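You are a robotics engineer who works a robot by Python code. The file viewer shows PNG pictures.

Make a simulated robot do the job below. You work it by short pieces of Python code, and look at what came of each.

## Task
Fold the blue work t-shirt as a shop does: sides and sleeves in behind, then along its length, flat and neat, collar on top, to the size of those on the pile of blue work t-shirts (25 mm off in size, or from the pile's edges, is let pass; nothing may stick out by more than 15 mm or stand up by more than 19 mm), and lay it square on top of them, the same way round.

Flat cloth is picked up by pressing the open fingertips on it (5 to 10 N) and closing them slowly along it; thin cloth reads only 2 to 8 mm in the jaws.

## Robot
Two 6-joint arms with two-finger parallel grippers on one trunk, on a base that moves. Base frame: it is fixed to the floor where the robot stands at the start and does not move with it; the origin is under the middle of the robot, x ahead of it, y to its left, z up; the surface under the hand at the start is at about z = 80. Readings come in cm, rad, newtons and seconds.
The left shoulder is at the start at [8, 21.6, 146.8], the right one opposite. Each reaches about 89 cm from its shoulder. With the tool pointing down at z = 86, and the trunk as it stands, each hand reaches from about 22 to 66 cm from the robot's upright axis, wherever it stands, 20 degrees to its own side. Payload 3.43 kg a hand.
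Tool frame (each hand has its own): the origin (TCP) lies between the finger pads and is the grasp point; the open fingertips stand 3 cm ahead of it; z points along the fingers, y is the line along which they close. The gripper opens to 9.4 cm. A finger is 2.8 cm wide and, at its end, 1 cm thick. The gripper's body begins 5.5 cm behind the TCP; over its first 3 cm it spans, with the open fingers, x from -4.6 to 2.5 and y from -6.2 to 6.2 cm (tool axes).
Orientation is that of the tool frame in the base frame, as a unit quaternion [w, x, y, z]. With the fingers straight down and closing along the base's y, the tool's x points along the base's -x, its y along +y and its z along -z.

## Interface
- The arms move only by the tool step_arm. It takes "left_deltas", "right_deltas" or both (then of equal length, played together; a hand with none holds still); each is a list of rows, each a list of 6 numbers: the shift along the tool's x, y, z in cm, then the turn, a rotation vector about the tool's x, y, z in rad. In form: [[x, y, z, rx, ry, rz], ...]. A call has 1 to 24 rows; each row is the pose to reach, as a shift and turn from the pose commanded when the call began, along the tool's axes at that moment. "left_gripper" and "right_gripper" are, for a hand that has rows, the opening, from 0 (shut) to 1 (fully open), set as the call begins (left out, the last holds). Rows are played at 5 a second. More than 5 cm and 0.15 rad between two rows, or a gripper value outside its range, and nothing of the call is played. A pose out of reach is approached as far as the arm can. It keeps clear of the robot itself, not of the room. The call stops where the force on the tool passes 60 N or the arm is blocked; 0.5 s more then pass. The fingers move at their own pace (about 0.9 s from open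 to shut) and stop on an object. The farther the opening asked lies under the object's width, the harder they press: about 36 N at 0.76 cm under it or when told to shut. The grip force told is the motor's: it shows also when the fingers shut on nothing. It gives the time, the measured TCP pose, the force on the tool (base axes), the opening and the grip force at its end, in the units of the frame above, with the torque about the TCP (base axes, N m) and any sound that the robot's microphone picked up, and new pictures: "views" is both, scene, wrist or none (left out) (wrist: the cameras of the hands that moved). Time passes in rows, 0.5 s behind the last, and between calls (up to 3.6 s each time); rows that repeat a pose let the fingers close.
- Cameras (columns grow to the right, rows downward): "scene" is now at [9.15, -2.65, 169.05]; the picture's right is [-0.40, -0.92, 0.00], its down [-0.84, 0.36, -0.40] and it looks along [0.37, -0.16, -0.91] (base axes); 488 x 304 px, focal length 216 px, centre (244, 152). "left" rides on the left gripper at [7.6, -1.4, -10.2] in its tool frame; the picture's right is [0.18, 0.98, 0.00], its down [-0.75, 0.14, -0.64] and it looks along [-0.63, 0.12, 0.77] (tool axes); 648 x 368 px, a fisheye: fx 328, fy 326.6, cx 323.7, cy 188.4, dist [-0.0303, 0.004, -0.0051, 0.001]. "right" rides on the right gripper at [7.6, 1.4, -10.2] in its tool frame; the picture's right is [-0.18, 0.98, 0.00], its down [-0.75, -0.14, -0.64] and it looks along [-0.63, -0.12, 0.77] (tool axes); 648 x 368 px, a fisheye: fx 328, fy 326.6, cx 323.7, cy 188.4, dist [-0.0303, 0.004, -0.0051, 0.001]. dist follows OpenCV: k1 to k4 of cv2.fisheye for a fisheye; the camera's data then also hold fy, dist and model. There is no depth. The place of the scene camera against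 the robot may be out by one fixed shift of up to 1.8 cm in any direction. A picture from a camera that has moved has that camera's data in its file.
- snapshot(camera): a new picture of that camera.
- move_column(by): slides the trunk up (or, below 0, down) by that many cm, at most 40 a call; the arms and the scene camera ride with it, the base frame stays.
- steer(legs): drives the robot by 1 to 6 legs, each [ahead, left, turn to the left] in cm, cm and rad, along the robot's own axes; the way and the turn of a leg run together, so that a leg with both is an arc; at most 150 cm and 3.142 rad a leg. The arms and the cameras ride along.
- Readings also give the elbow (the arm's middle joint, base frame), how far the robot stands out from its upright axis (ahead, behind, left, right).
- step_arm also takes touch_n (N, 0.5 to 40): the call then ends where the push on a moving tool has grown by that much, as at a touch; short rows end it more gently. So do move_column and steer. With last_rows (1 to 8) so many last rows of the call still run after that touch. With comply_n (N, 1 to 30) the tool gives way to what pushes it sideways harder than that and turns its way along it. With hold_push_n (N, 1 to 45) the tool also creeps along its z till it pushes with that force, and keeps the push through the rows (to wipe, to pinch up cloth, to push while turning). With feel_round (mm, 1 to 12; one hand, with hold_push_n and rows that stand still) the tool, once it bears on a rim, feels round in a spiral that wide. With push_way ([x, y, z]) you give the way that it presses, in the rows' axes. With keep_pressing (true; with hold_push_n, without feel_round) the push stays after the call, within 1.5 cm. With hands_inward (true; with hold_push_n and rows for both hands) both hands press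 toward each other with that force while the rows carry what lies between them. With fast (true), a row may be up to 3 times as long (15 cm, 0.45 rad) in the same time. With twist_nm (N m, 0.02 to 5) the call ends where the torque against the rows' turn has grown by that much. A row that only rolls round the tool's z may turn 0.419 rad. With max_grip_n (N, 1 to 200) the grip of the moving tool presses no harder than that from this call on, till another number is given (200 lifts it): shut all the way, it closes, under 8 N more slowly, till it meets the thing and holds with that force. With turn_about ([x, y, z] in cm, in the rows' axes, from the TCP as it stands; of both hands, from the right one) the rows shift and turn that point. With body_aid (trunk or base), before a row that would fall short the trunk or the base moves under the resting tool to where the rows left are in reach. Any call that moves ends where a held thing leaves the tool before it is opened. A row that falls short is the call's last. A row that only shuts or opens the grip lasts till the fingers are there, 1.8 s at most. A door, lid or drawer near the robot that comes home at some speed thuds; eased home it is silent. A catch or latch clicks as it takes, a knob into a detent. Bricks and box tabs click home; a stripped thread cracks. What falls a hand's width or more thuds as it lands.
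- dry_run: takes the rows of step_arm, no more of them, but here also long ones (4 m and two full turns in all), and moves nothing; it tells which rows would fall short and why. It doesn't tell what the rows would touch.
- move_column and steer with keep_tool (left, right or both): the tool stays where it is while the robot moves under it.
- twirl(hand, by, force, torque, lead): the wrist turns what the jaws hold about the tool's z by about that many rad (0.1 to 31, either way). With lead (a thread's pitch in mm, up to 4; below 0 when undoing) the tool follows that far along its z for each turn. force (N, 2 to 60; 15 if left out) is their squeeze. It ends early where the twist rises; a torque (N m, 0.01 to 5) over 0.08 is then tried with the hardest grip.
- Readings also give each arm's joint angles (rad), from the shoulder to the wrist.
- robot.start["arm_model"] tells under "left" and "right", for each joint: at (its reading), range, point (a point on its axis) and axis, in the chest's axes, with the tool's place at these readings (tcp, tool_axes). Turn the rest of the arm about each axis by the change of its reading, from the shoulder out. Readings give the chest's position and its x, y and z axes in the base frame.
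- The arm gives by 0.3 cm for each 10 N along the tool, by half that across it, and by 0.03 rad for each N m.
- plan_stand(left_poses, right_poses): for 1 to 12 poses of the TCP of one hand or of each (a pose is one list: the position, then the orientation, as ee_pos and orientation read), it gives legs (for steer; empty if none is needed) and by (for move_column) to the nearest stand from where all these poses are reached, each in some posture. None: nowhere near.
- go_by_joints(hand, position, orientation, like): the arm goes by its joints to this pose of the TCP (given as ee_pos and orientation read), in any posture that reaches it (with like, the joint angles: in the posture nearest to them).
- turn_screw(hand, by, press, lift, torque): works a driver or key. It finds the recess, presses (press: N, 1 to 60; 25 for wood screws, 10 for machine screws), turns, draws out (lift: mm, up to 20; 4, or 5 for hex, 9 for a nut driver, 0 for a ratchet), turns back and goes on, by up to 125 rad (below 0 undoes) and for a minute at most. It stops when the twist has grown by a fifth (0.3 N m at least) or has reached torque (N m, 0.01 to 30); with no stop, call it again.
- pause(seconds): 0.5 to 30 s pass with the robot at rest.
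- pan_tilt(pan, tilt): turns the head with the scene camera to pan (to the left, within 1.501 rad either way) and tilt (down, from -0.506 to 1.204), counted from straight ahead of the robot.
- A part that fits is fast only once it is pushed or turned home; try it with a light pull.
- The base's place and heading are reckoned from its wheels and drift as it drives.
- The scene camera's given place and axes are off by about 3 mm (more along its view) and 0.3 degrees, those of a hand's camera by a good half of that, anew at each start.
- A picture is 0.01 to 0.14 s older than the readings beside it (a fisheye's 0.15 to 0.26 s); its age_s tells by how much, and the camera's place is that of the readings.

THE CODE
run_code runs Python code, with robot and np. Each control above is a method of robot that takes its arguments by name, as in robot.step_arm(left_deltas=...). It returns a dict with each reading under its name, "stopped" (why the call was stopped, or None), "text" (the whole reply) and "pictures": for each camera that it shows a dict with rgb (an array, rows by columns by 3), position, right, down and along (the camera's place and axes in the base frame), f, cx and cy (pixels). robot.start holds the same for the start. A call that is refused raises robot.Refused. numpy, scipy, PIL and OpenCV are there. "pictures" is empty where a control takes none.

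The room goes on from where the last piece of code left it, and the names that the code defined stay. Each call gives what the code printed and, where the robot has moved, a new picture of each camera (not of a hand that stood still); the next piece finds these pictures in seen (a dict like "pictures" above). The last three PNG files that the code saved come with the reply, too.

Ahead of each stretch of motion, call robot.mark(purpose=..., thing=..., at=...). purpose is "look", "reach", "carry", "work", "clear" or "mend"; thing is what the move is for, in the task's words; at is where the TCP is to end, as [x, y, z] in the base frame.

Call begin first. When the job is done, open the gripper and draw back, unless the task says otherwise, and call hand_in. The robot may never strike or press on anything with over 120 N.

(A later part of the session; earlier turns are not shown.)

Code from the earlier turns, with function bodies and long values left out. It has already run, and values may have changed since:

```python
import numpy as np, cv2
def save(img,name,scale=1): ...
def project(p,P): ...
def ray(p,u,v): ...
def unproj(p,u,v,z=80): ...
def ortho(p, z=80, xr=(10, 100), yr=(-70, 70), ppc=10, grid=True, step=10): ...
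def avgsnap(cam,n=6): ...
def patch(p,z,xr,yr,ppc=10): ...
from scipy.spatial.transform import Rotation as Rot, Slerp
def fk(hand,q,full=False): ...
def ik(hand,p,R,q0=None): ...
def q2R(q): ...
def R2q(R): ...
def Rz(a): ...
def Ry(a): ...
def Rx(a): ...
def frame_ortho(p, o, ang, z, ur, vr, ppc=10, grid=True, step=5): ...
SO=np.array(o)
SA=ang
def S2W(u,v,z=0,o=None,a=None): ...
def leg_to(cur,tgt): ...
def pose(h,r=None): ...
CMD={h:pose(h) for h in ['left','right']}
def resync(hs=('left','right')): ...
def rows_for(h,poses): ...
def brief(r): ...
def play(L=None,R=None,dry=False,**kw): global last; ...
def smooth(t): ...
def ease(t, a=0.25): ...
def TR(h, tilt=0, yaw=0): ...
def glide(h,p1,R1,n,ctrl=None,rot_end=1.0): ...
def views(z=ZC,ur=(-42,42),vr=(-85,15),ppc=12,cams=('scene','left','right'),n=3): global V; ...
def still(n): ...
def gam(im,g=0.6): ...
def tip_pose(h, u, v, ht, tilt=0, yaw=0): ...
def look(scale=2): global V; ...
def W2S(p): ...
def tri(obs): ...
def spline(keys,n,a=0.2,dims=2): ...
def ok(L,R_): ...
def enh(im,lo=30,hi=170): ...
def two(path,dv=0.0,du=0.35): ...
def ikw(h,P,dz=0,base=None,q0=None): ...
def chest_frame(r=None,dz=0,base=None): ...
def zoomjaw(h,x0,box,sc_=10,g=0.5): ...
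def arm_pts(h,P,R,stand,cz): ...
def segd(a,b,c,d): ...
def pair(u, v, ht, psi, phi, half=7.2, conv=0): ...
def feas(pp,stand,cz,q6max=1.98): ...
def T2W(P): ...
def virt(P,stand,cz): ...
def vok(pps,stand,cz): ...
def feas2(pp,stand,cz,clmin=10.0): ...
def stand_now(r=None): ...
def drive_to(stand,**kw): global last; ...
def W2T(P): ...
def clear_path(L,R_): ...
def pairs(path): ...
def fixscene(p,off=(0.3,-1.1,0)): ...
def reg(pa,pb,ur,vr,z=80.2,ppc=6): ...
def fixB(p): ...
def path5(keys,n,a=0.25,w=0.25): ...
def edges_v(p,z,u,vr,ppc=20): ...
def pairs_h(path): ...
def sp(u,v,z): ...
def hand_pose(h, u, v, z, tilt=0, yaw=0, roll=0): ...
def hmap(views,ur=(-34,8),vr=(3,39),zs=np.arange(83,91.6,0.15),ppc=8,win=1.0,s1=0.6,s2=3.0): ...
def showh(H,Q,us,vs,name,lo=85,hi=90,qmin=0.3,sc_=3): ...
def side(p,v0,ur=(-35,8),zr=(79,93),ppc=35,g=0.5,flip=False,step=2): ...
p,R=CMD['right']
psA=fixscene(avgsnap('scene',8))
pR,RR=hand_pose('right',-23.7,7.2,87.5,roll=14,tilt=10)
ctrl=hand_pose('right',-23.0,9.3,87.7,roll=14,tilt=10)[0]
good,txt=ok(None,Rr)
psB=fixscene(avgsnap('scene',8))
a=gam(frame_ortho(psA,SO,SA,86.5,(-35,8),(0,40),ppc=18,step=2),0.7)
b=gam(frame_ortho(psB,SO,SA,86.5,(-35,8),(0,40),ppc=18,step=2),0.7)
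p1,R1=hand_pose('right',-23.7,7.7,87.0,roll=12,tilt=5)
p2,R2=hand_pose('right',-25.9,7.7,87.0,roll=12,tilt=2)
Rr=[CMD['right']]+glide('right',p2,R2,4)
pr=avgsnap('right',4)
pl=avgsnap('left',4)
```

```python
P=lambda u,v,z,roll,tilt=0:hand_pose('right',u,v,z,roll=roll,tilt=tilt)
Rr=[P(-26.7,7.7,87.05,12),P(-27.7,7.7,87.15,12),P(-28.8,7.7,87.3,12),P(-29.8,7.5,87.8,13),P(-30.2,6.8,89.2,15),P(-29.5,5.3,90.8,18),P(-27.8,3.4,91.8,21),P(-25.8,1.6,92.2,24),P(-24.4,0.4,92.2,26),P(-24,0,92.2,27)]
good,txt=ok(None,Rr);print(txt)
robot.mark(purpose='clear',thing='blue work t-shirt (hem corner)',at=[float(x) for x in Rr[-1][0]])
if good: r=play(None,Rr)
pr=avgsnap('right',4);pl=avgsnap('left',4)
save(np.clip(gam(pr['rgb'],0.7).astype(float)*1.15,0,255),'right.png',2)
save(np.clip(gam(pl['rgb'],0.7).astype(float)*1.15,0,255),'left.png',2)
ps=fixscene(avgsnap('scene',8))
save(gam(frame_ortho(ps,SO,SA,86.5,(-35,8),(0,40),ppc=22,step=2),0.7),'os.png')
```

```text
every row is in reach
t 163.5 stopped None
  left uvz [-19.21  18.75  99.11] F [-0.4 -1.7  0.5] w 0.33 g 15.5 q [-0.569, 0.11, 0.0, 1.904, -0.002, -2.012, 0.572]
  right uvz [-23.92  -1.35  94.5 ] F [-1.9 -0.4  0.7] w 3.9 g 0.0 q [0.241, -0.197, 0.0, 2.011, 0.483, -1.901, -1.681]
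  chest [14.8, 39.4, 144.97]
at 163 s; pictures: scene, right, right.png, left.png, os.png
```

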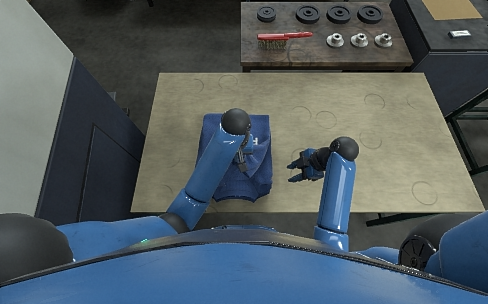

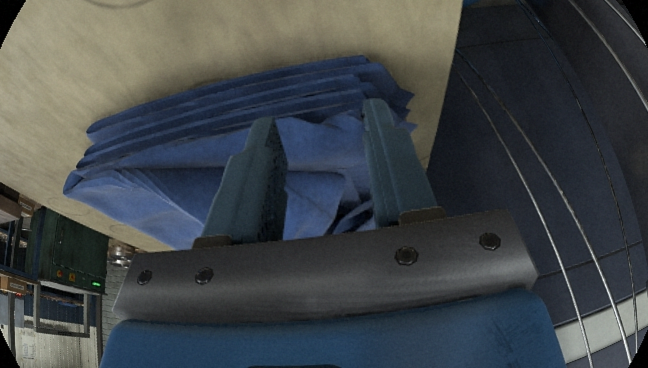

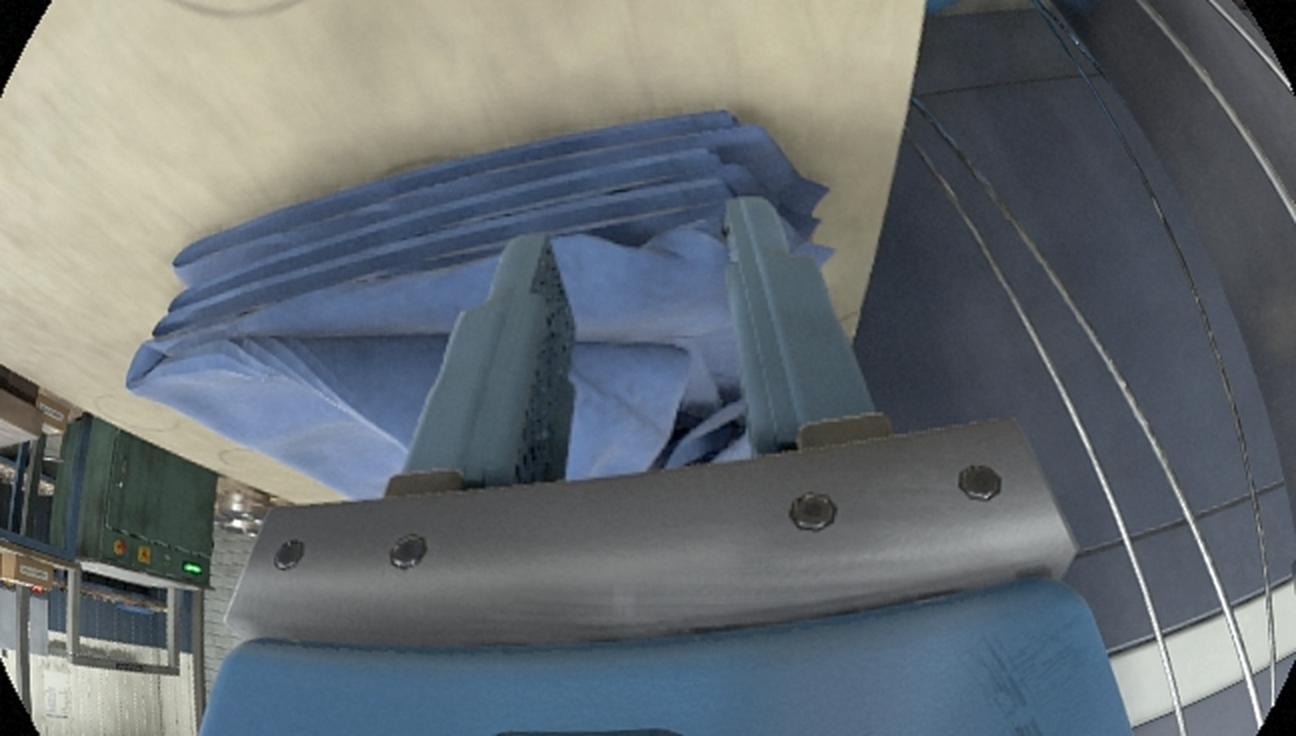

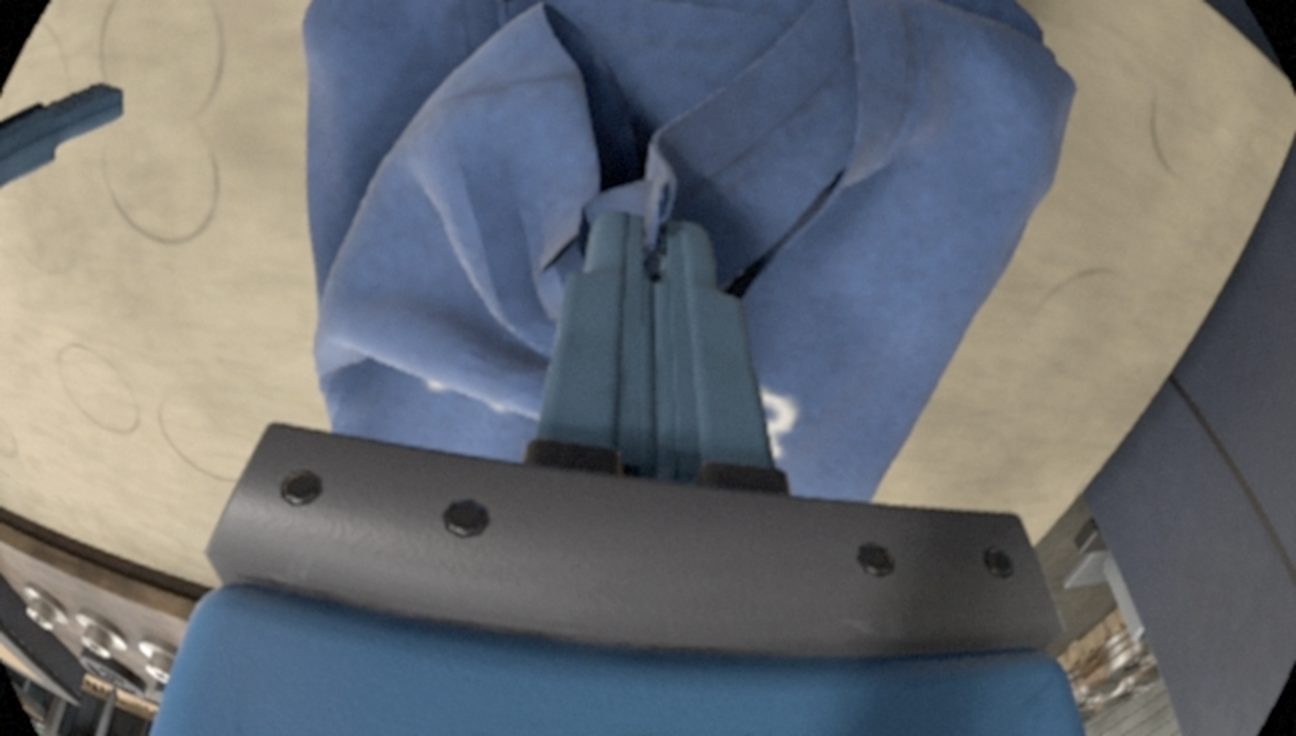

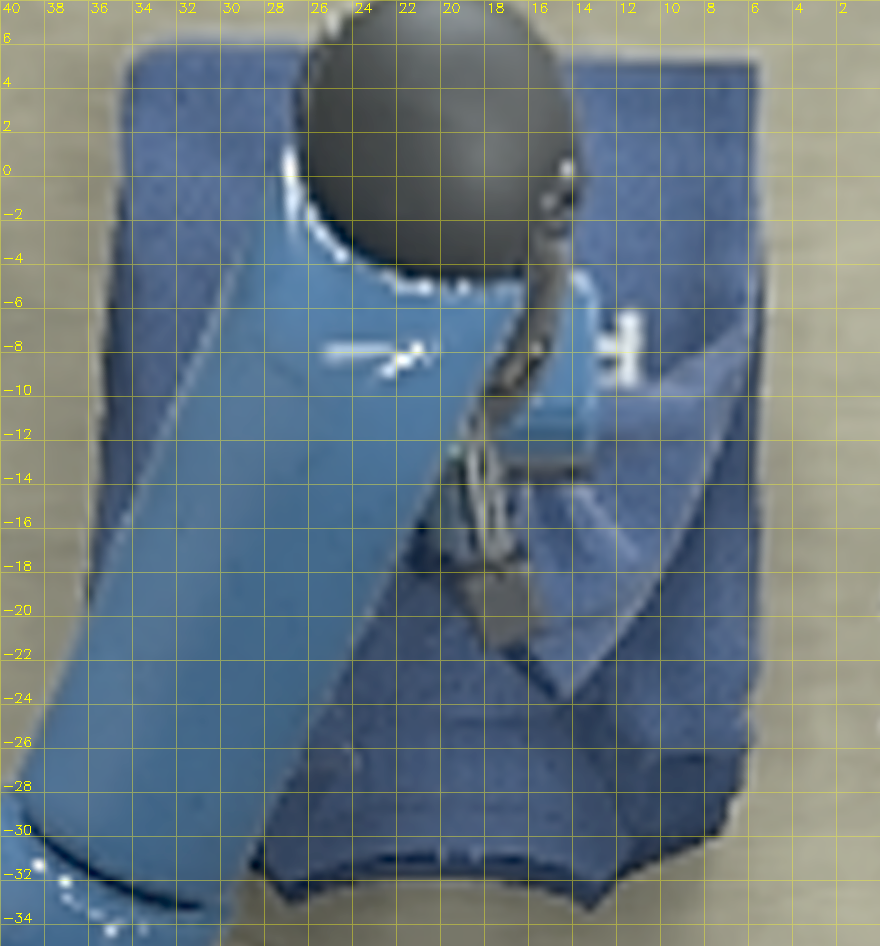

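```python
PL=lambda u,v,z,**k:hand_pose('left',u,v,z,yaw=90,**k)
p,R=PL(-24.6,13.4,94.2)
L=glide('left',p,R,6,ctrl=PL(-21.5,15.5,96.0)[0])
good,txt=ok(L,None);print(txt)
robot.mark(purpose='mend',thing='blue work t-shirt (lay the right shoulder back)',at=[float(x) for x in PL(-27.8,12.2,86.9)[0]])
if good: r=play(L,None)
pr=avgsnap('right',4);pl=avgsnap('left',5)
save(np.clip(gam(pr['rgb'],0.7).astype(float)*1.15,0,255),'right.png',2)
save(np.clip(gam(pl['rgb'],0.7).astype(float)*1.15,0,255),'left.png',2)
save(gam(frame_ortho(pl,SO,SA,86.8,(-35,-5),(0,40),ppc=30,step=2),0.7),'ol.png')
```

```text
every row is in reach
t 165.2 stopped None
  left uvz [-24.55  13.4   97.24] F [-0.2 -0.7 -0.5] w 0.35 g 15.6 q [-0.768, 0.073, 0.0, 1.888, 0.003, -1.96, 0.771]
  right uvz [-23.87  -1.36  94.47] F [-2.2 -0.5 -0.3] w 3.9 g 0.1 q [0.241, -0.195, 0.0, 2.011, 0.482, -1.901, -1.681]
  chest [14.83, 39.39, 144.97]
at 165 s; pictures: scene, left, right.png, left.png, ol.png
```

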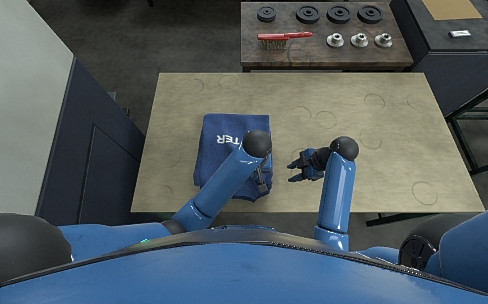

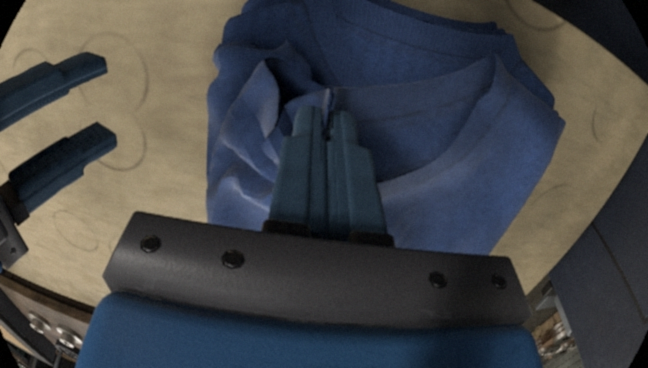

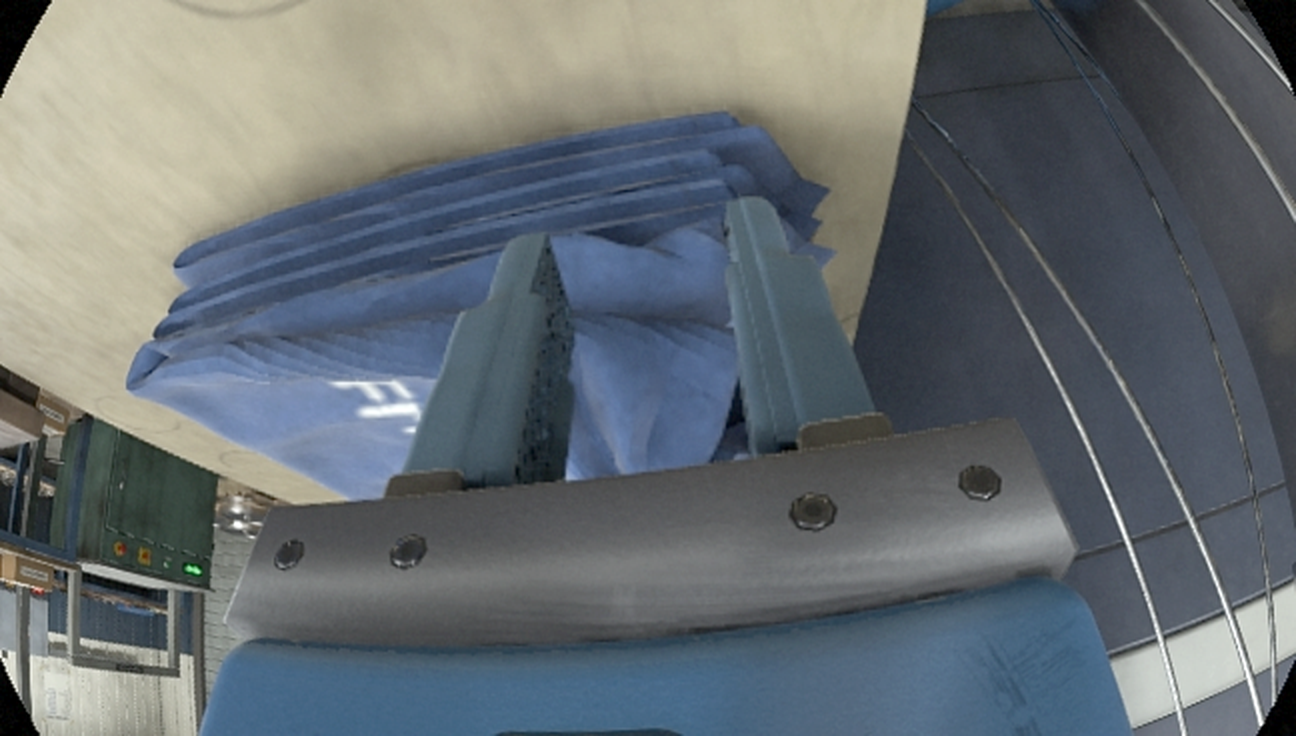

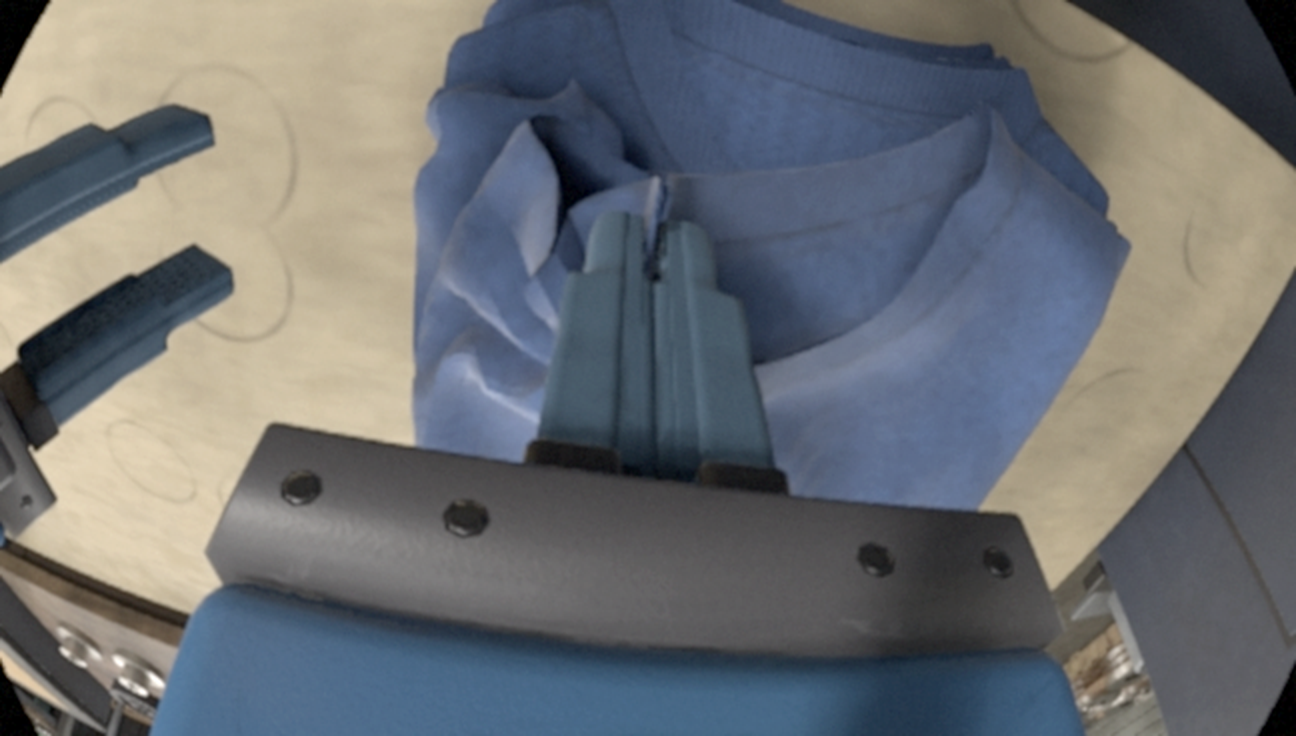

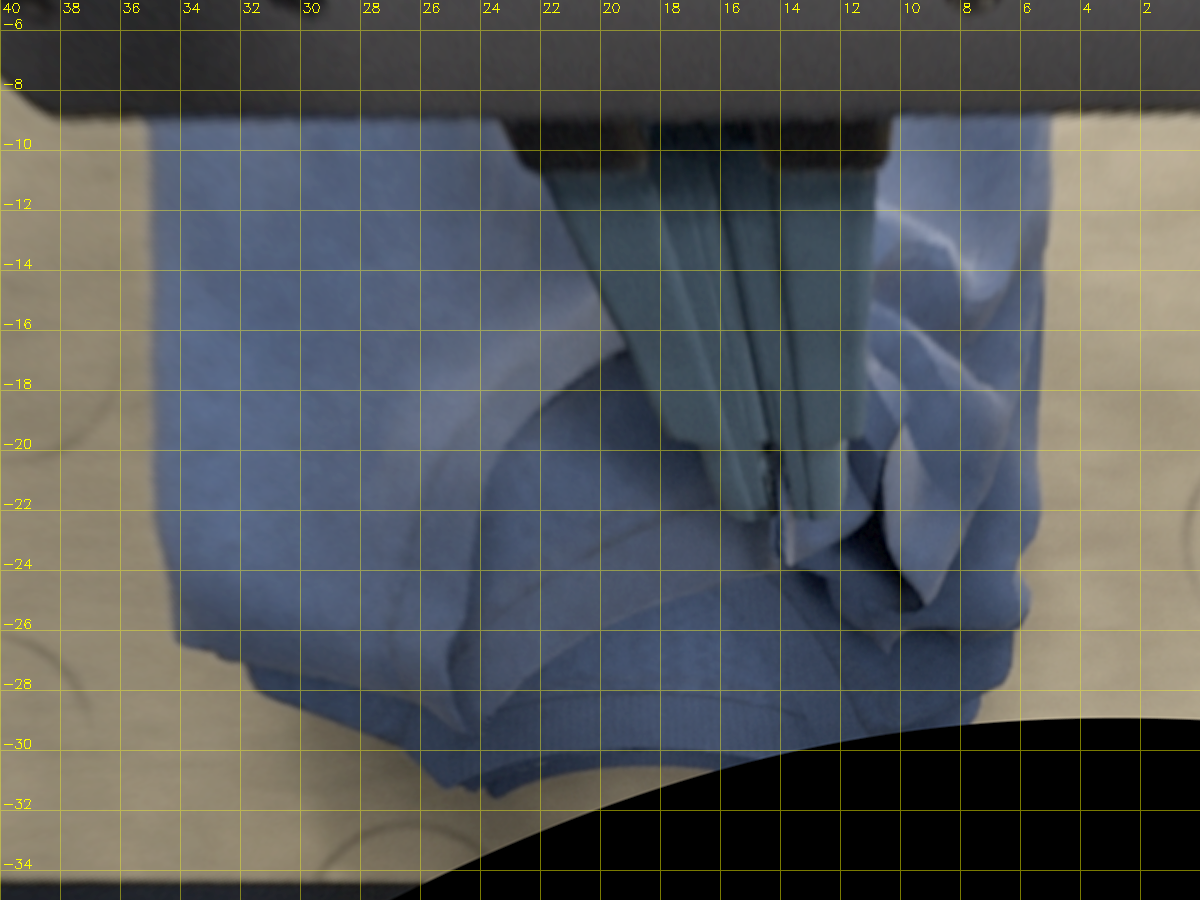

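```python
L=[PL(-25.3,12.6,93.9),PL(-26.3,11.6,93.2),PL(-27.1,10.9,92.0),PL(-27.6,10.7,90.6),PL(-27.8,11.0,89.3),PL(-27.8,11.6,88.2),PL(-27.8,12.0,87.5),PL(-27.8,12.1,87.2)]
good,txt=ok(L,None);print(txt)
if good: r=play(L,None)
pr=avgsnap('right',4);pl=avgsnap('left',5)
save(np.clip(gam(pr['rgb'],0.7).astype(float)*1.15,0,255),'right.png',2)
save(np.clip(gam(pl['rgb'],0.7).astype(float)*1.15,0,255),'left.png',2)
save(gam(frame_ortho(pl,SO,SA,86.8,(-35,-5),(0,40),ppc=30,step=2),0.7),'ol.png')
```

```text
every row is in reach
t 167.2 stopped None
  left uvz [-27.72  12.05  90.2 ] F [ 1.2 -0.1  0.3] w 0.33 g 15.7 q [-0.855, 0.009, 0.0, 1.74, 0.003, -1.747, 0.859]
  right uvz [-23.88  -1.37  94.48] F [-2.2 -0.5 -0.4] w 3.9 g 0.1 q [0.241, -0.195, 0.0, 2.011, 0.482, -1.901, -1.681]
  chest [14.8, 39.4, 144.98]
at 168 s; pictures: scene, left, right.png, left.png, ol.png
```

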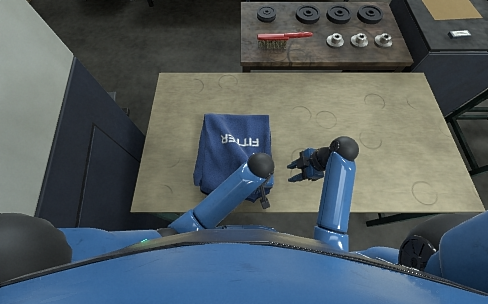

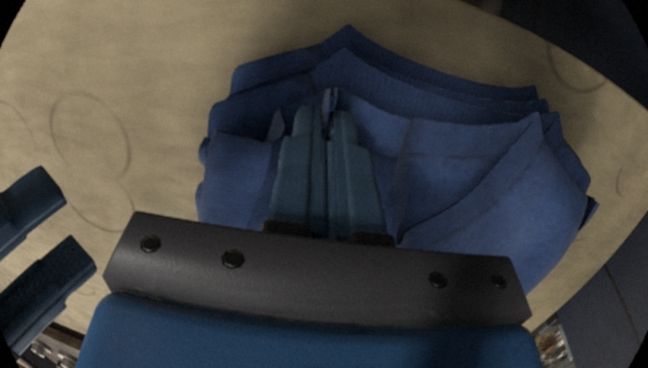

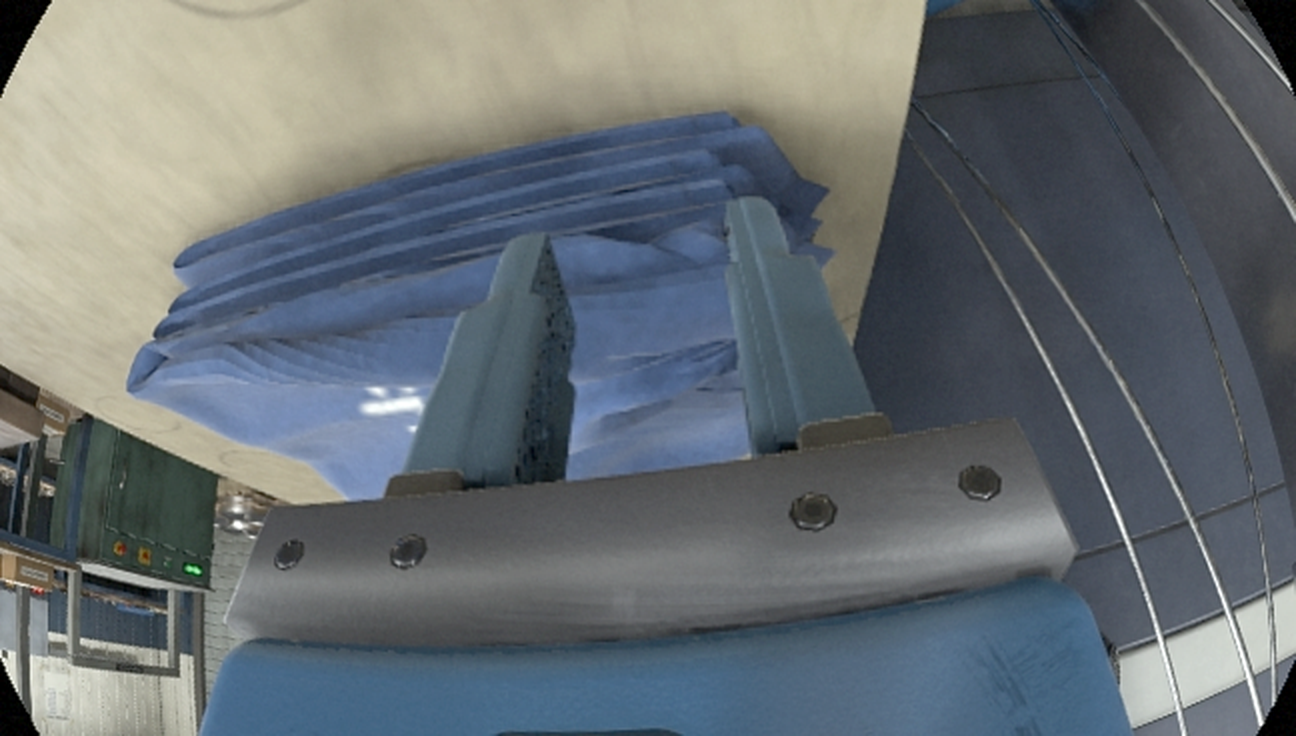

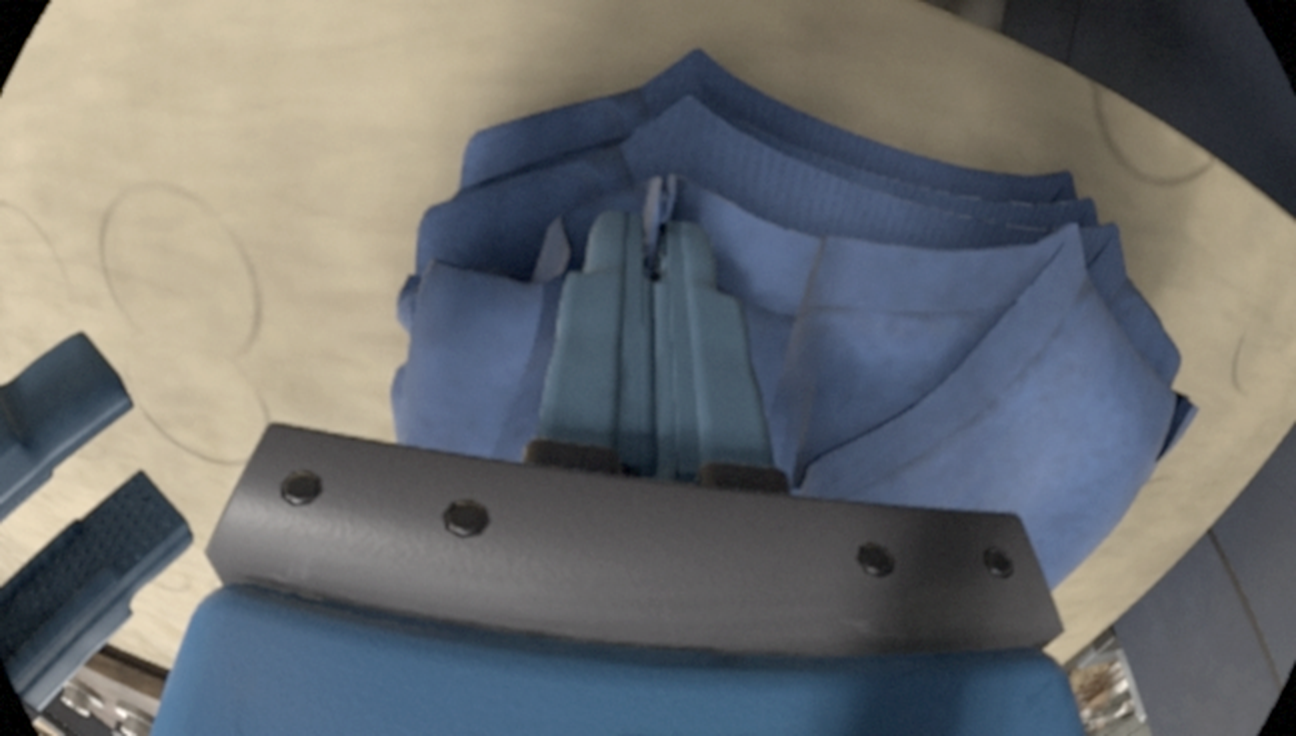

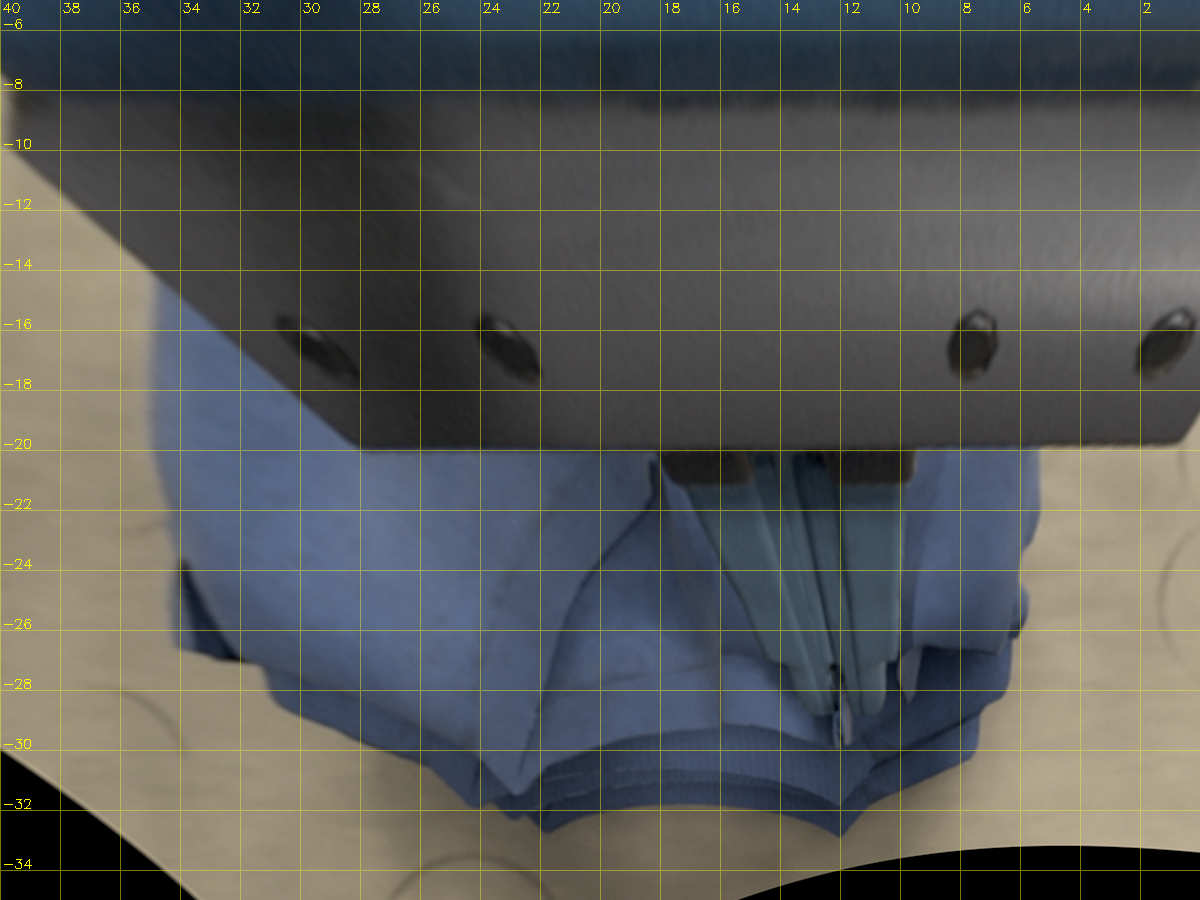

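```python
L1=[PL(-27.8,12.2,87.1),PL(-27.8,12.6,87.1),PL(-27.8,13.0,87.15),PL(-27.8,13.3,87.4)]
pL,RL=hand_pose('left',-23.5,41.0,91.5,roll=-28)
save_cmd=CMD['left'];CMD['left']=PL(-27.8,14.2,90.3)
L2=[PL(-27.8,13.5,88.2),PL(-27.8,13.8,89.3),CMD['left']]
p0,R0=CMD['left'];sl=Slerp([0,1],Rot.from_matrix([R0,RL]));ctrl=PL(-26.5,22,97.0)[0]
n=15
for i in range(1,n+1):
    s=i/n;t=np.sin(s*np.pi/2)*0.45+0.55*s; tr=0.8*s+0.2*float(ease(s))
    L2.append(((1-t)**2*p0+2*t*(1-t)*ctrl+t*t*pL,sl(min(1,tr)).as_matrix()))
CMD['left']=save_cmd
L=L1+L2
def steps(L,h):
    Q=[CMD[h]]+L
    return np.round(max(np.linalg.norm(a[0]-b[0]) for a,b in zip(Q,Q[1:])),2),np.round(max(Rot.from_matrix(a[1].T@b[1]).magnitude() for a,b in zip(Q,Q[1:])),3)
print(len(L),steps(L,'left'))
good,txt=ok(L,None);print(txt)
print([np.round(W2S(p+3*R[:,2]),1).tolist() for p,R in L])
```

```text
22 (np.float64(2.17), np.float64(0.116))
every row is in reach
[[-27.8, 12.2, 87.1], [-27.8, 12.6, 87.1], [-27.8, 13.0, 87.1], [-27.8, 13.3, 87.4], [-27.8, 13.5, 88.2], [-27.8, 13.8, 89.3], [-27.8, 14.2, 90.3], [-27.5, 15.5, 91.3], [-27.2, 17.0, 92.2], [-26.9, 18.6, 92.9], [-26.5, 20.4, 93.4], [-26.2, 22.2, 93.7], [-25.9, 24.2, 93.9], [-25.5, 26.2, 94.0], [-25.2, 28.2, 93.9], [-24.9, 30.2, 93.7], [-24.6, 32.2, 93.4], [-24.3, 34.2, 93.1], [-24.1, 36.0, 92.7], [-23.9, 37.8, 92.3], [-23.7, 39.5, 91.9], [-23.5, 41.0, 91.5]]
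at 168 s; pictures: scene
```

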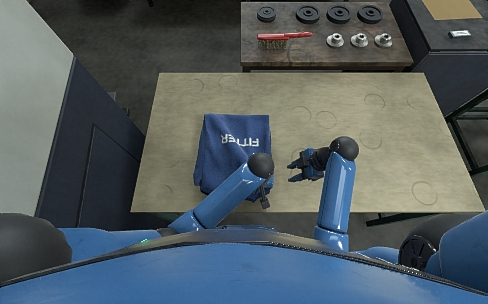

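```python
pL,RL=hand_pose('left',-23.5,39.0,92.0,roll=-25)
L2=[PL(-27.8,13.5,88.2),PL(-27.8,13.8,89.3),PL(-27.8,14.2,90.3)]
p0,R0=L2[-1];sl=Slerp([0,1],Rot.from_matrix([R0,RL]));ctrl=PL(-26.5,22,97.0)[0]
n=14
for i in range(1,n+1):
    s=i/n;t=np.sin(s*np.pi/2)*0.45+0.55*s; tr=0.8*s+0.2*float(ease(s))
    L2.append(((1-t)**2*p0+2*t*(1-t)*ctrl+t*t*pL,sl(min(1,tr)).as_matrix()))
L=[L1[0]]+L1+L2
print(len(L),steps(L,'left'))
good,txt=ok(L,None);print(txt)
robot.mark(purpose='clear',thing='blue work t-shirt (right shoulder)',at=[float(x) for x in pL])
if good: r=play(L,None,left_gripper=0.42)
pr=avgsnap('right',4);pl=avgsnap('left',5);ps=fixscene(avgsnap('scene',8))
save(np.clip(gam(pr['rgb'],0.7).astype(float)*1.15,0,255),'right.png',2)
save(np.clip(gam(pl['rgb'],0.7).astype(float)*1.15,0,255),'left.png',2)
save(gam(frame_ortho(ps,SO,SA,87.3,(-35,8),(0,42),ppc=22,step=2),0.7),'os.png')
```

```text
22 (np.float64(2.13), np.float64(0.123))
every row is in reach
t 172.4 stopped None
  left uvz [-23.48  40.26  94.7 ] F [-0.3 -1.4  1.1] w 3.92 g 0.1 q [0.337, -0.166, 0.0, 2.0, 0.445, -1.951, -1.758]
  right uvz [-23.85  -1.34  94.47] F [-2.1 -0.5 -0.2] w 3.9 g 0.1 q [0.241, -0.195, 0.0, 2.011, 0.482, -1.901, -1.681]
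  chest [14.85, 39.43, 144.97]
at 172 s; pictures: scene, left, right.png, left.png, os.png
```

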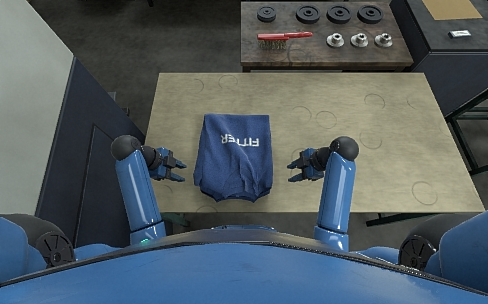

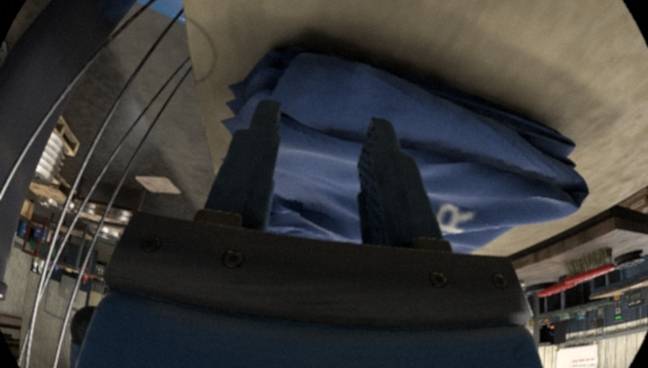

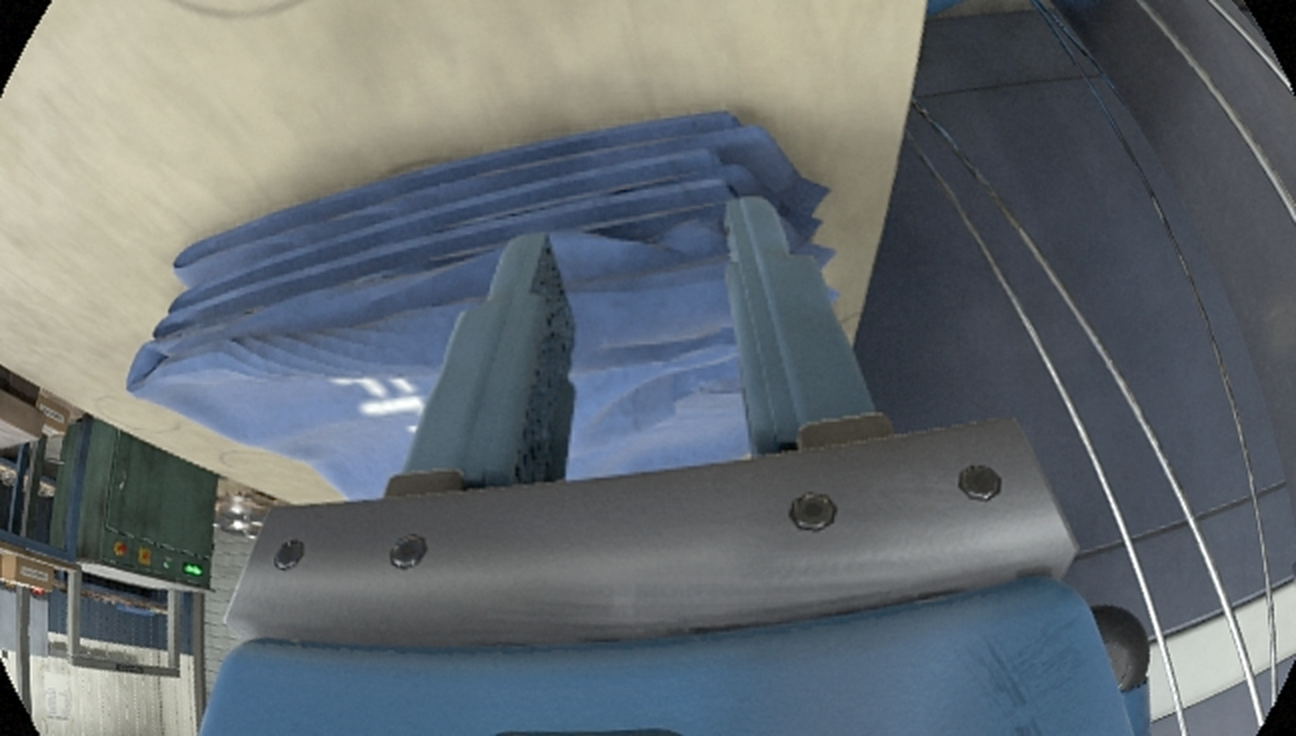

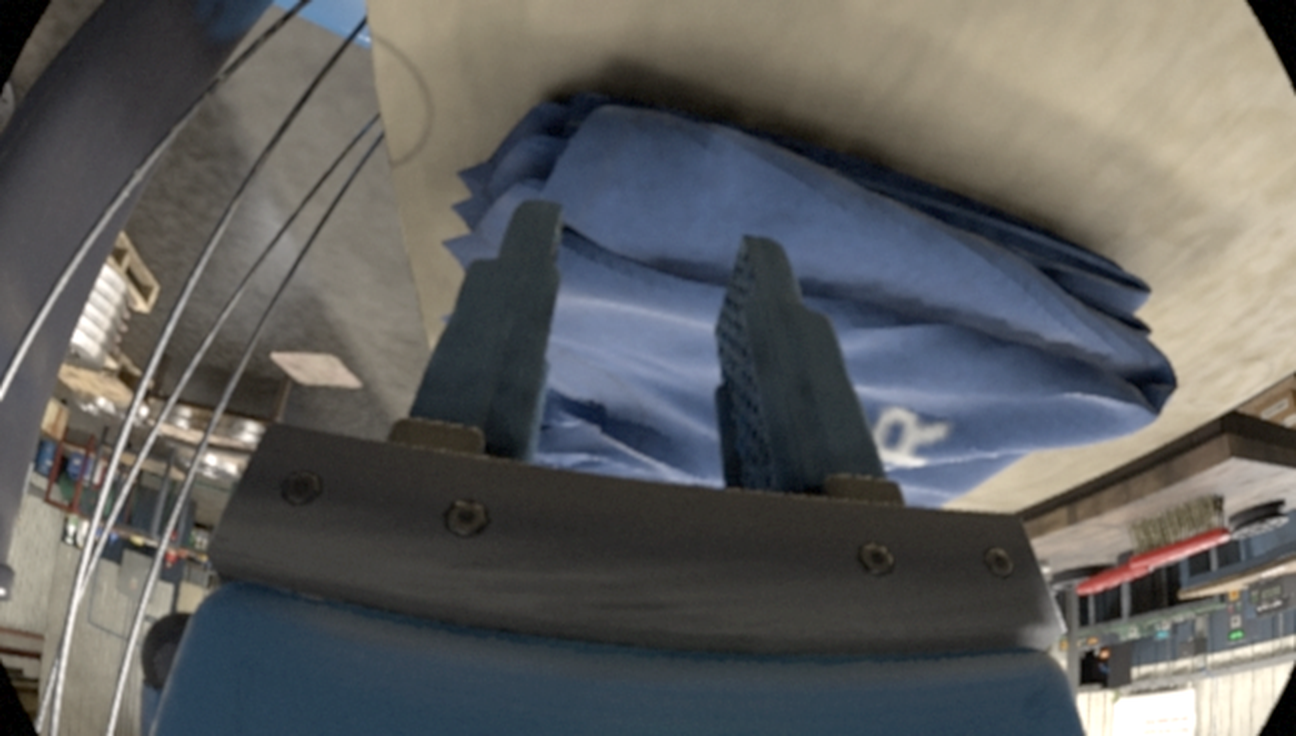

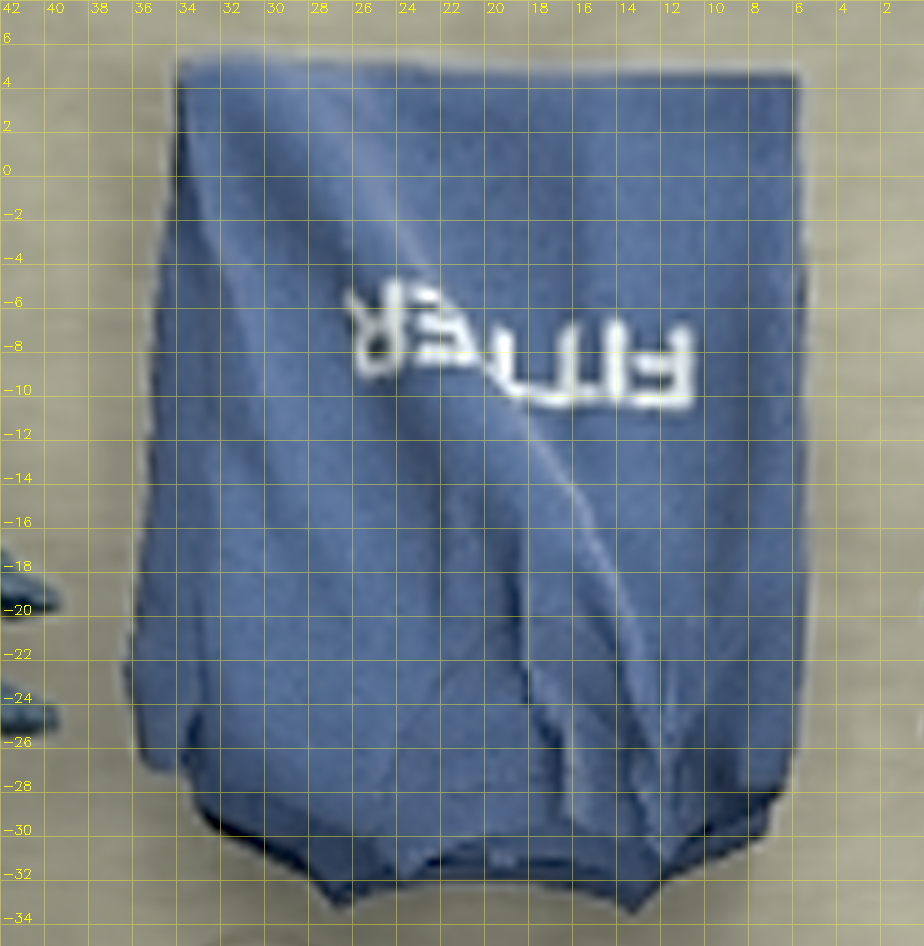

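```python
for (u,v,z,roll,tilt) in [(-28.6,26.5,86.3,0,0),(-28.6,26.5,86.3,8,0),(-28.6,30,87,8,0),(-28.6,31,87,12,0),(-17.5,19.5,96.3,5,0),(-17.5,19.5,97.5,8,10),(-28,30,92,8,0)]:
    t=hand_pose('right',u,v,z,roll=roll,tilt=tilt)
    Rr=glide('right',t[0],t[1],16,ctrl=(CMD['right'][0]+t[0])/2+np.array([0,0,3]))
    Lh=glide('left',*hand_pose('left',-23.5,40,92,roll=-25),16)
    print((u,v,z,roll,tilt),ok(Lh,Rr)[1][:250])
save(side(pl,35.0,ur=(-35,8),zr=(79,93),flip=True,g=0.55),'sideL.png')
```

```text
(-28.6, 26.5, 86.3, 0, 0) every row is in reach
(-28.6, 26.5, 86.3, 8, 0) every row is in reach
(-28.6, 30, 87, 8, 0) every row is in reach
(-28.6, 31, 87, 12, 0) every row is in reach
(-17.5, 19.5, 96.3, 5, 0) every row is in reach
(-17.5, 19.5, 97.5, 8, 10) every row is in reach
(-28, 30, 92, 8, 0) every row is in reach
at 172 s; pictures: scene, sideL.png
```

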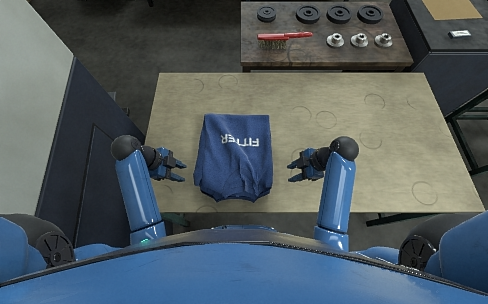

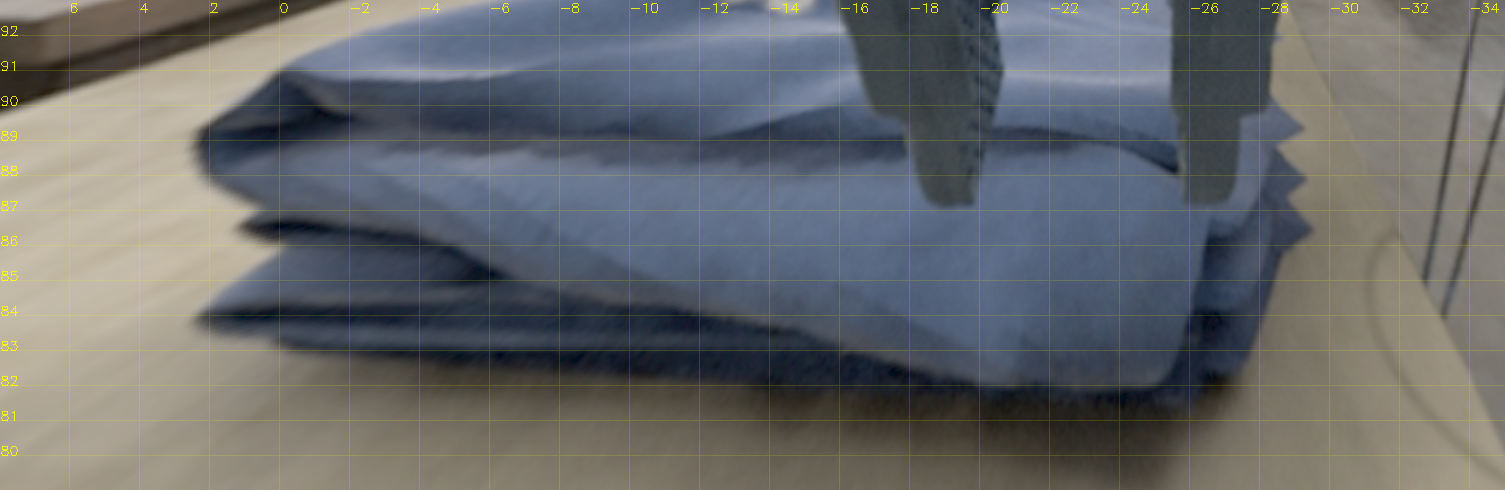

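```python
pR,RR=hand_pose('right',-28.6,26.3,90.5,roll=4,tilt=5)
Rr=glide('right',pR,RR,12,ctrl=hand_pose('right',-27,13,95,roll=10)[0])
good,txt=ok(None,Rr);print(txt,steps(Rr,'right'))
robot.mark(purpose='mend',thing='blue work t-shirt (left shoulder, to free the bulging hem corner)',at=[float(x) for x in hand_pose('right',-28.6,26.3,86.3,roll=4,tilt=5)[0]])
if good: r=play(None,Rr,right_gripper=0.5)
pr=avgsnap('right',5);pl=avgsnap('left',5)
save(np.clip(gam(pr['rgb'],0.7).astype(float)*1.15,0,255),'right.png',2)
save(gam(frame_ortho(pr,SO,SA,86.8,(-36,-14),(10,40),ppc=38,step=2),0.6),'or.png')
```

```text
every row is in reach (np.float64(3.14), np.float64(0.046))
t 175.8 stopped None
  left uvz [-23.49  40.27  94.68] F [-0.6 -1.4  1.5] w 3.92 g 0.1 q [0.339, -0.166, 0.0, 1.997, 0.445, -1.951, -1.758]
  right uvz [-28.89  26.08  93.25] F [ 0.3  2.2 -1.6] w 4.7 g 0.0 q [-0.946, -0.005, 0.0, 1.847, -0.028, -1.733, -0.635]
  chest [14.81, 39.41, 144.97]
at 176 s; pictures: scene, right, right.png, or.png
```

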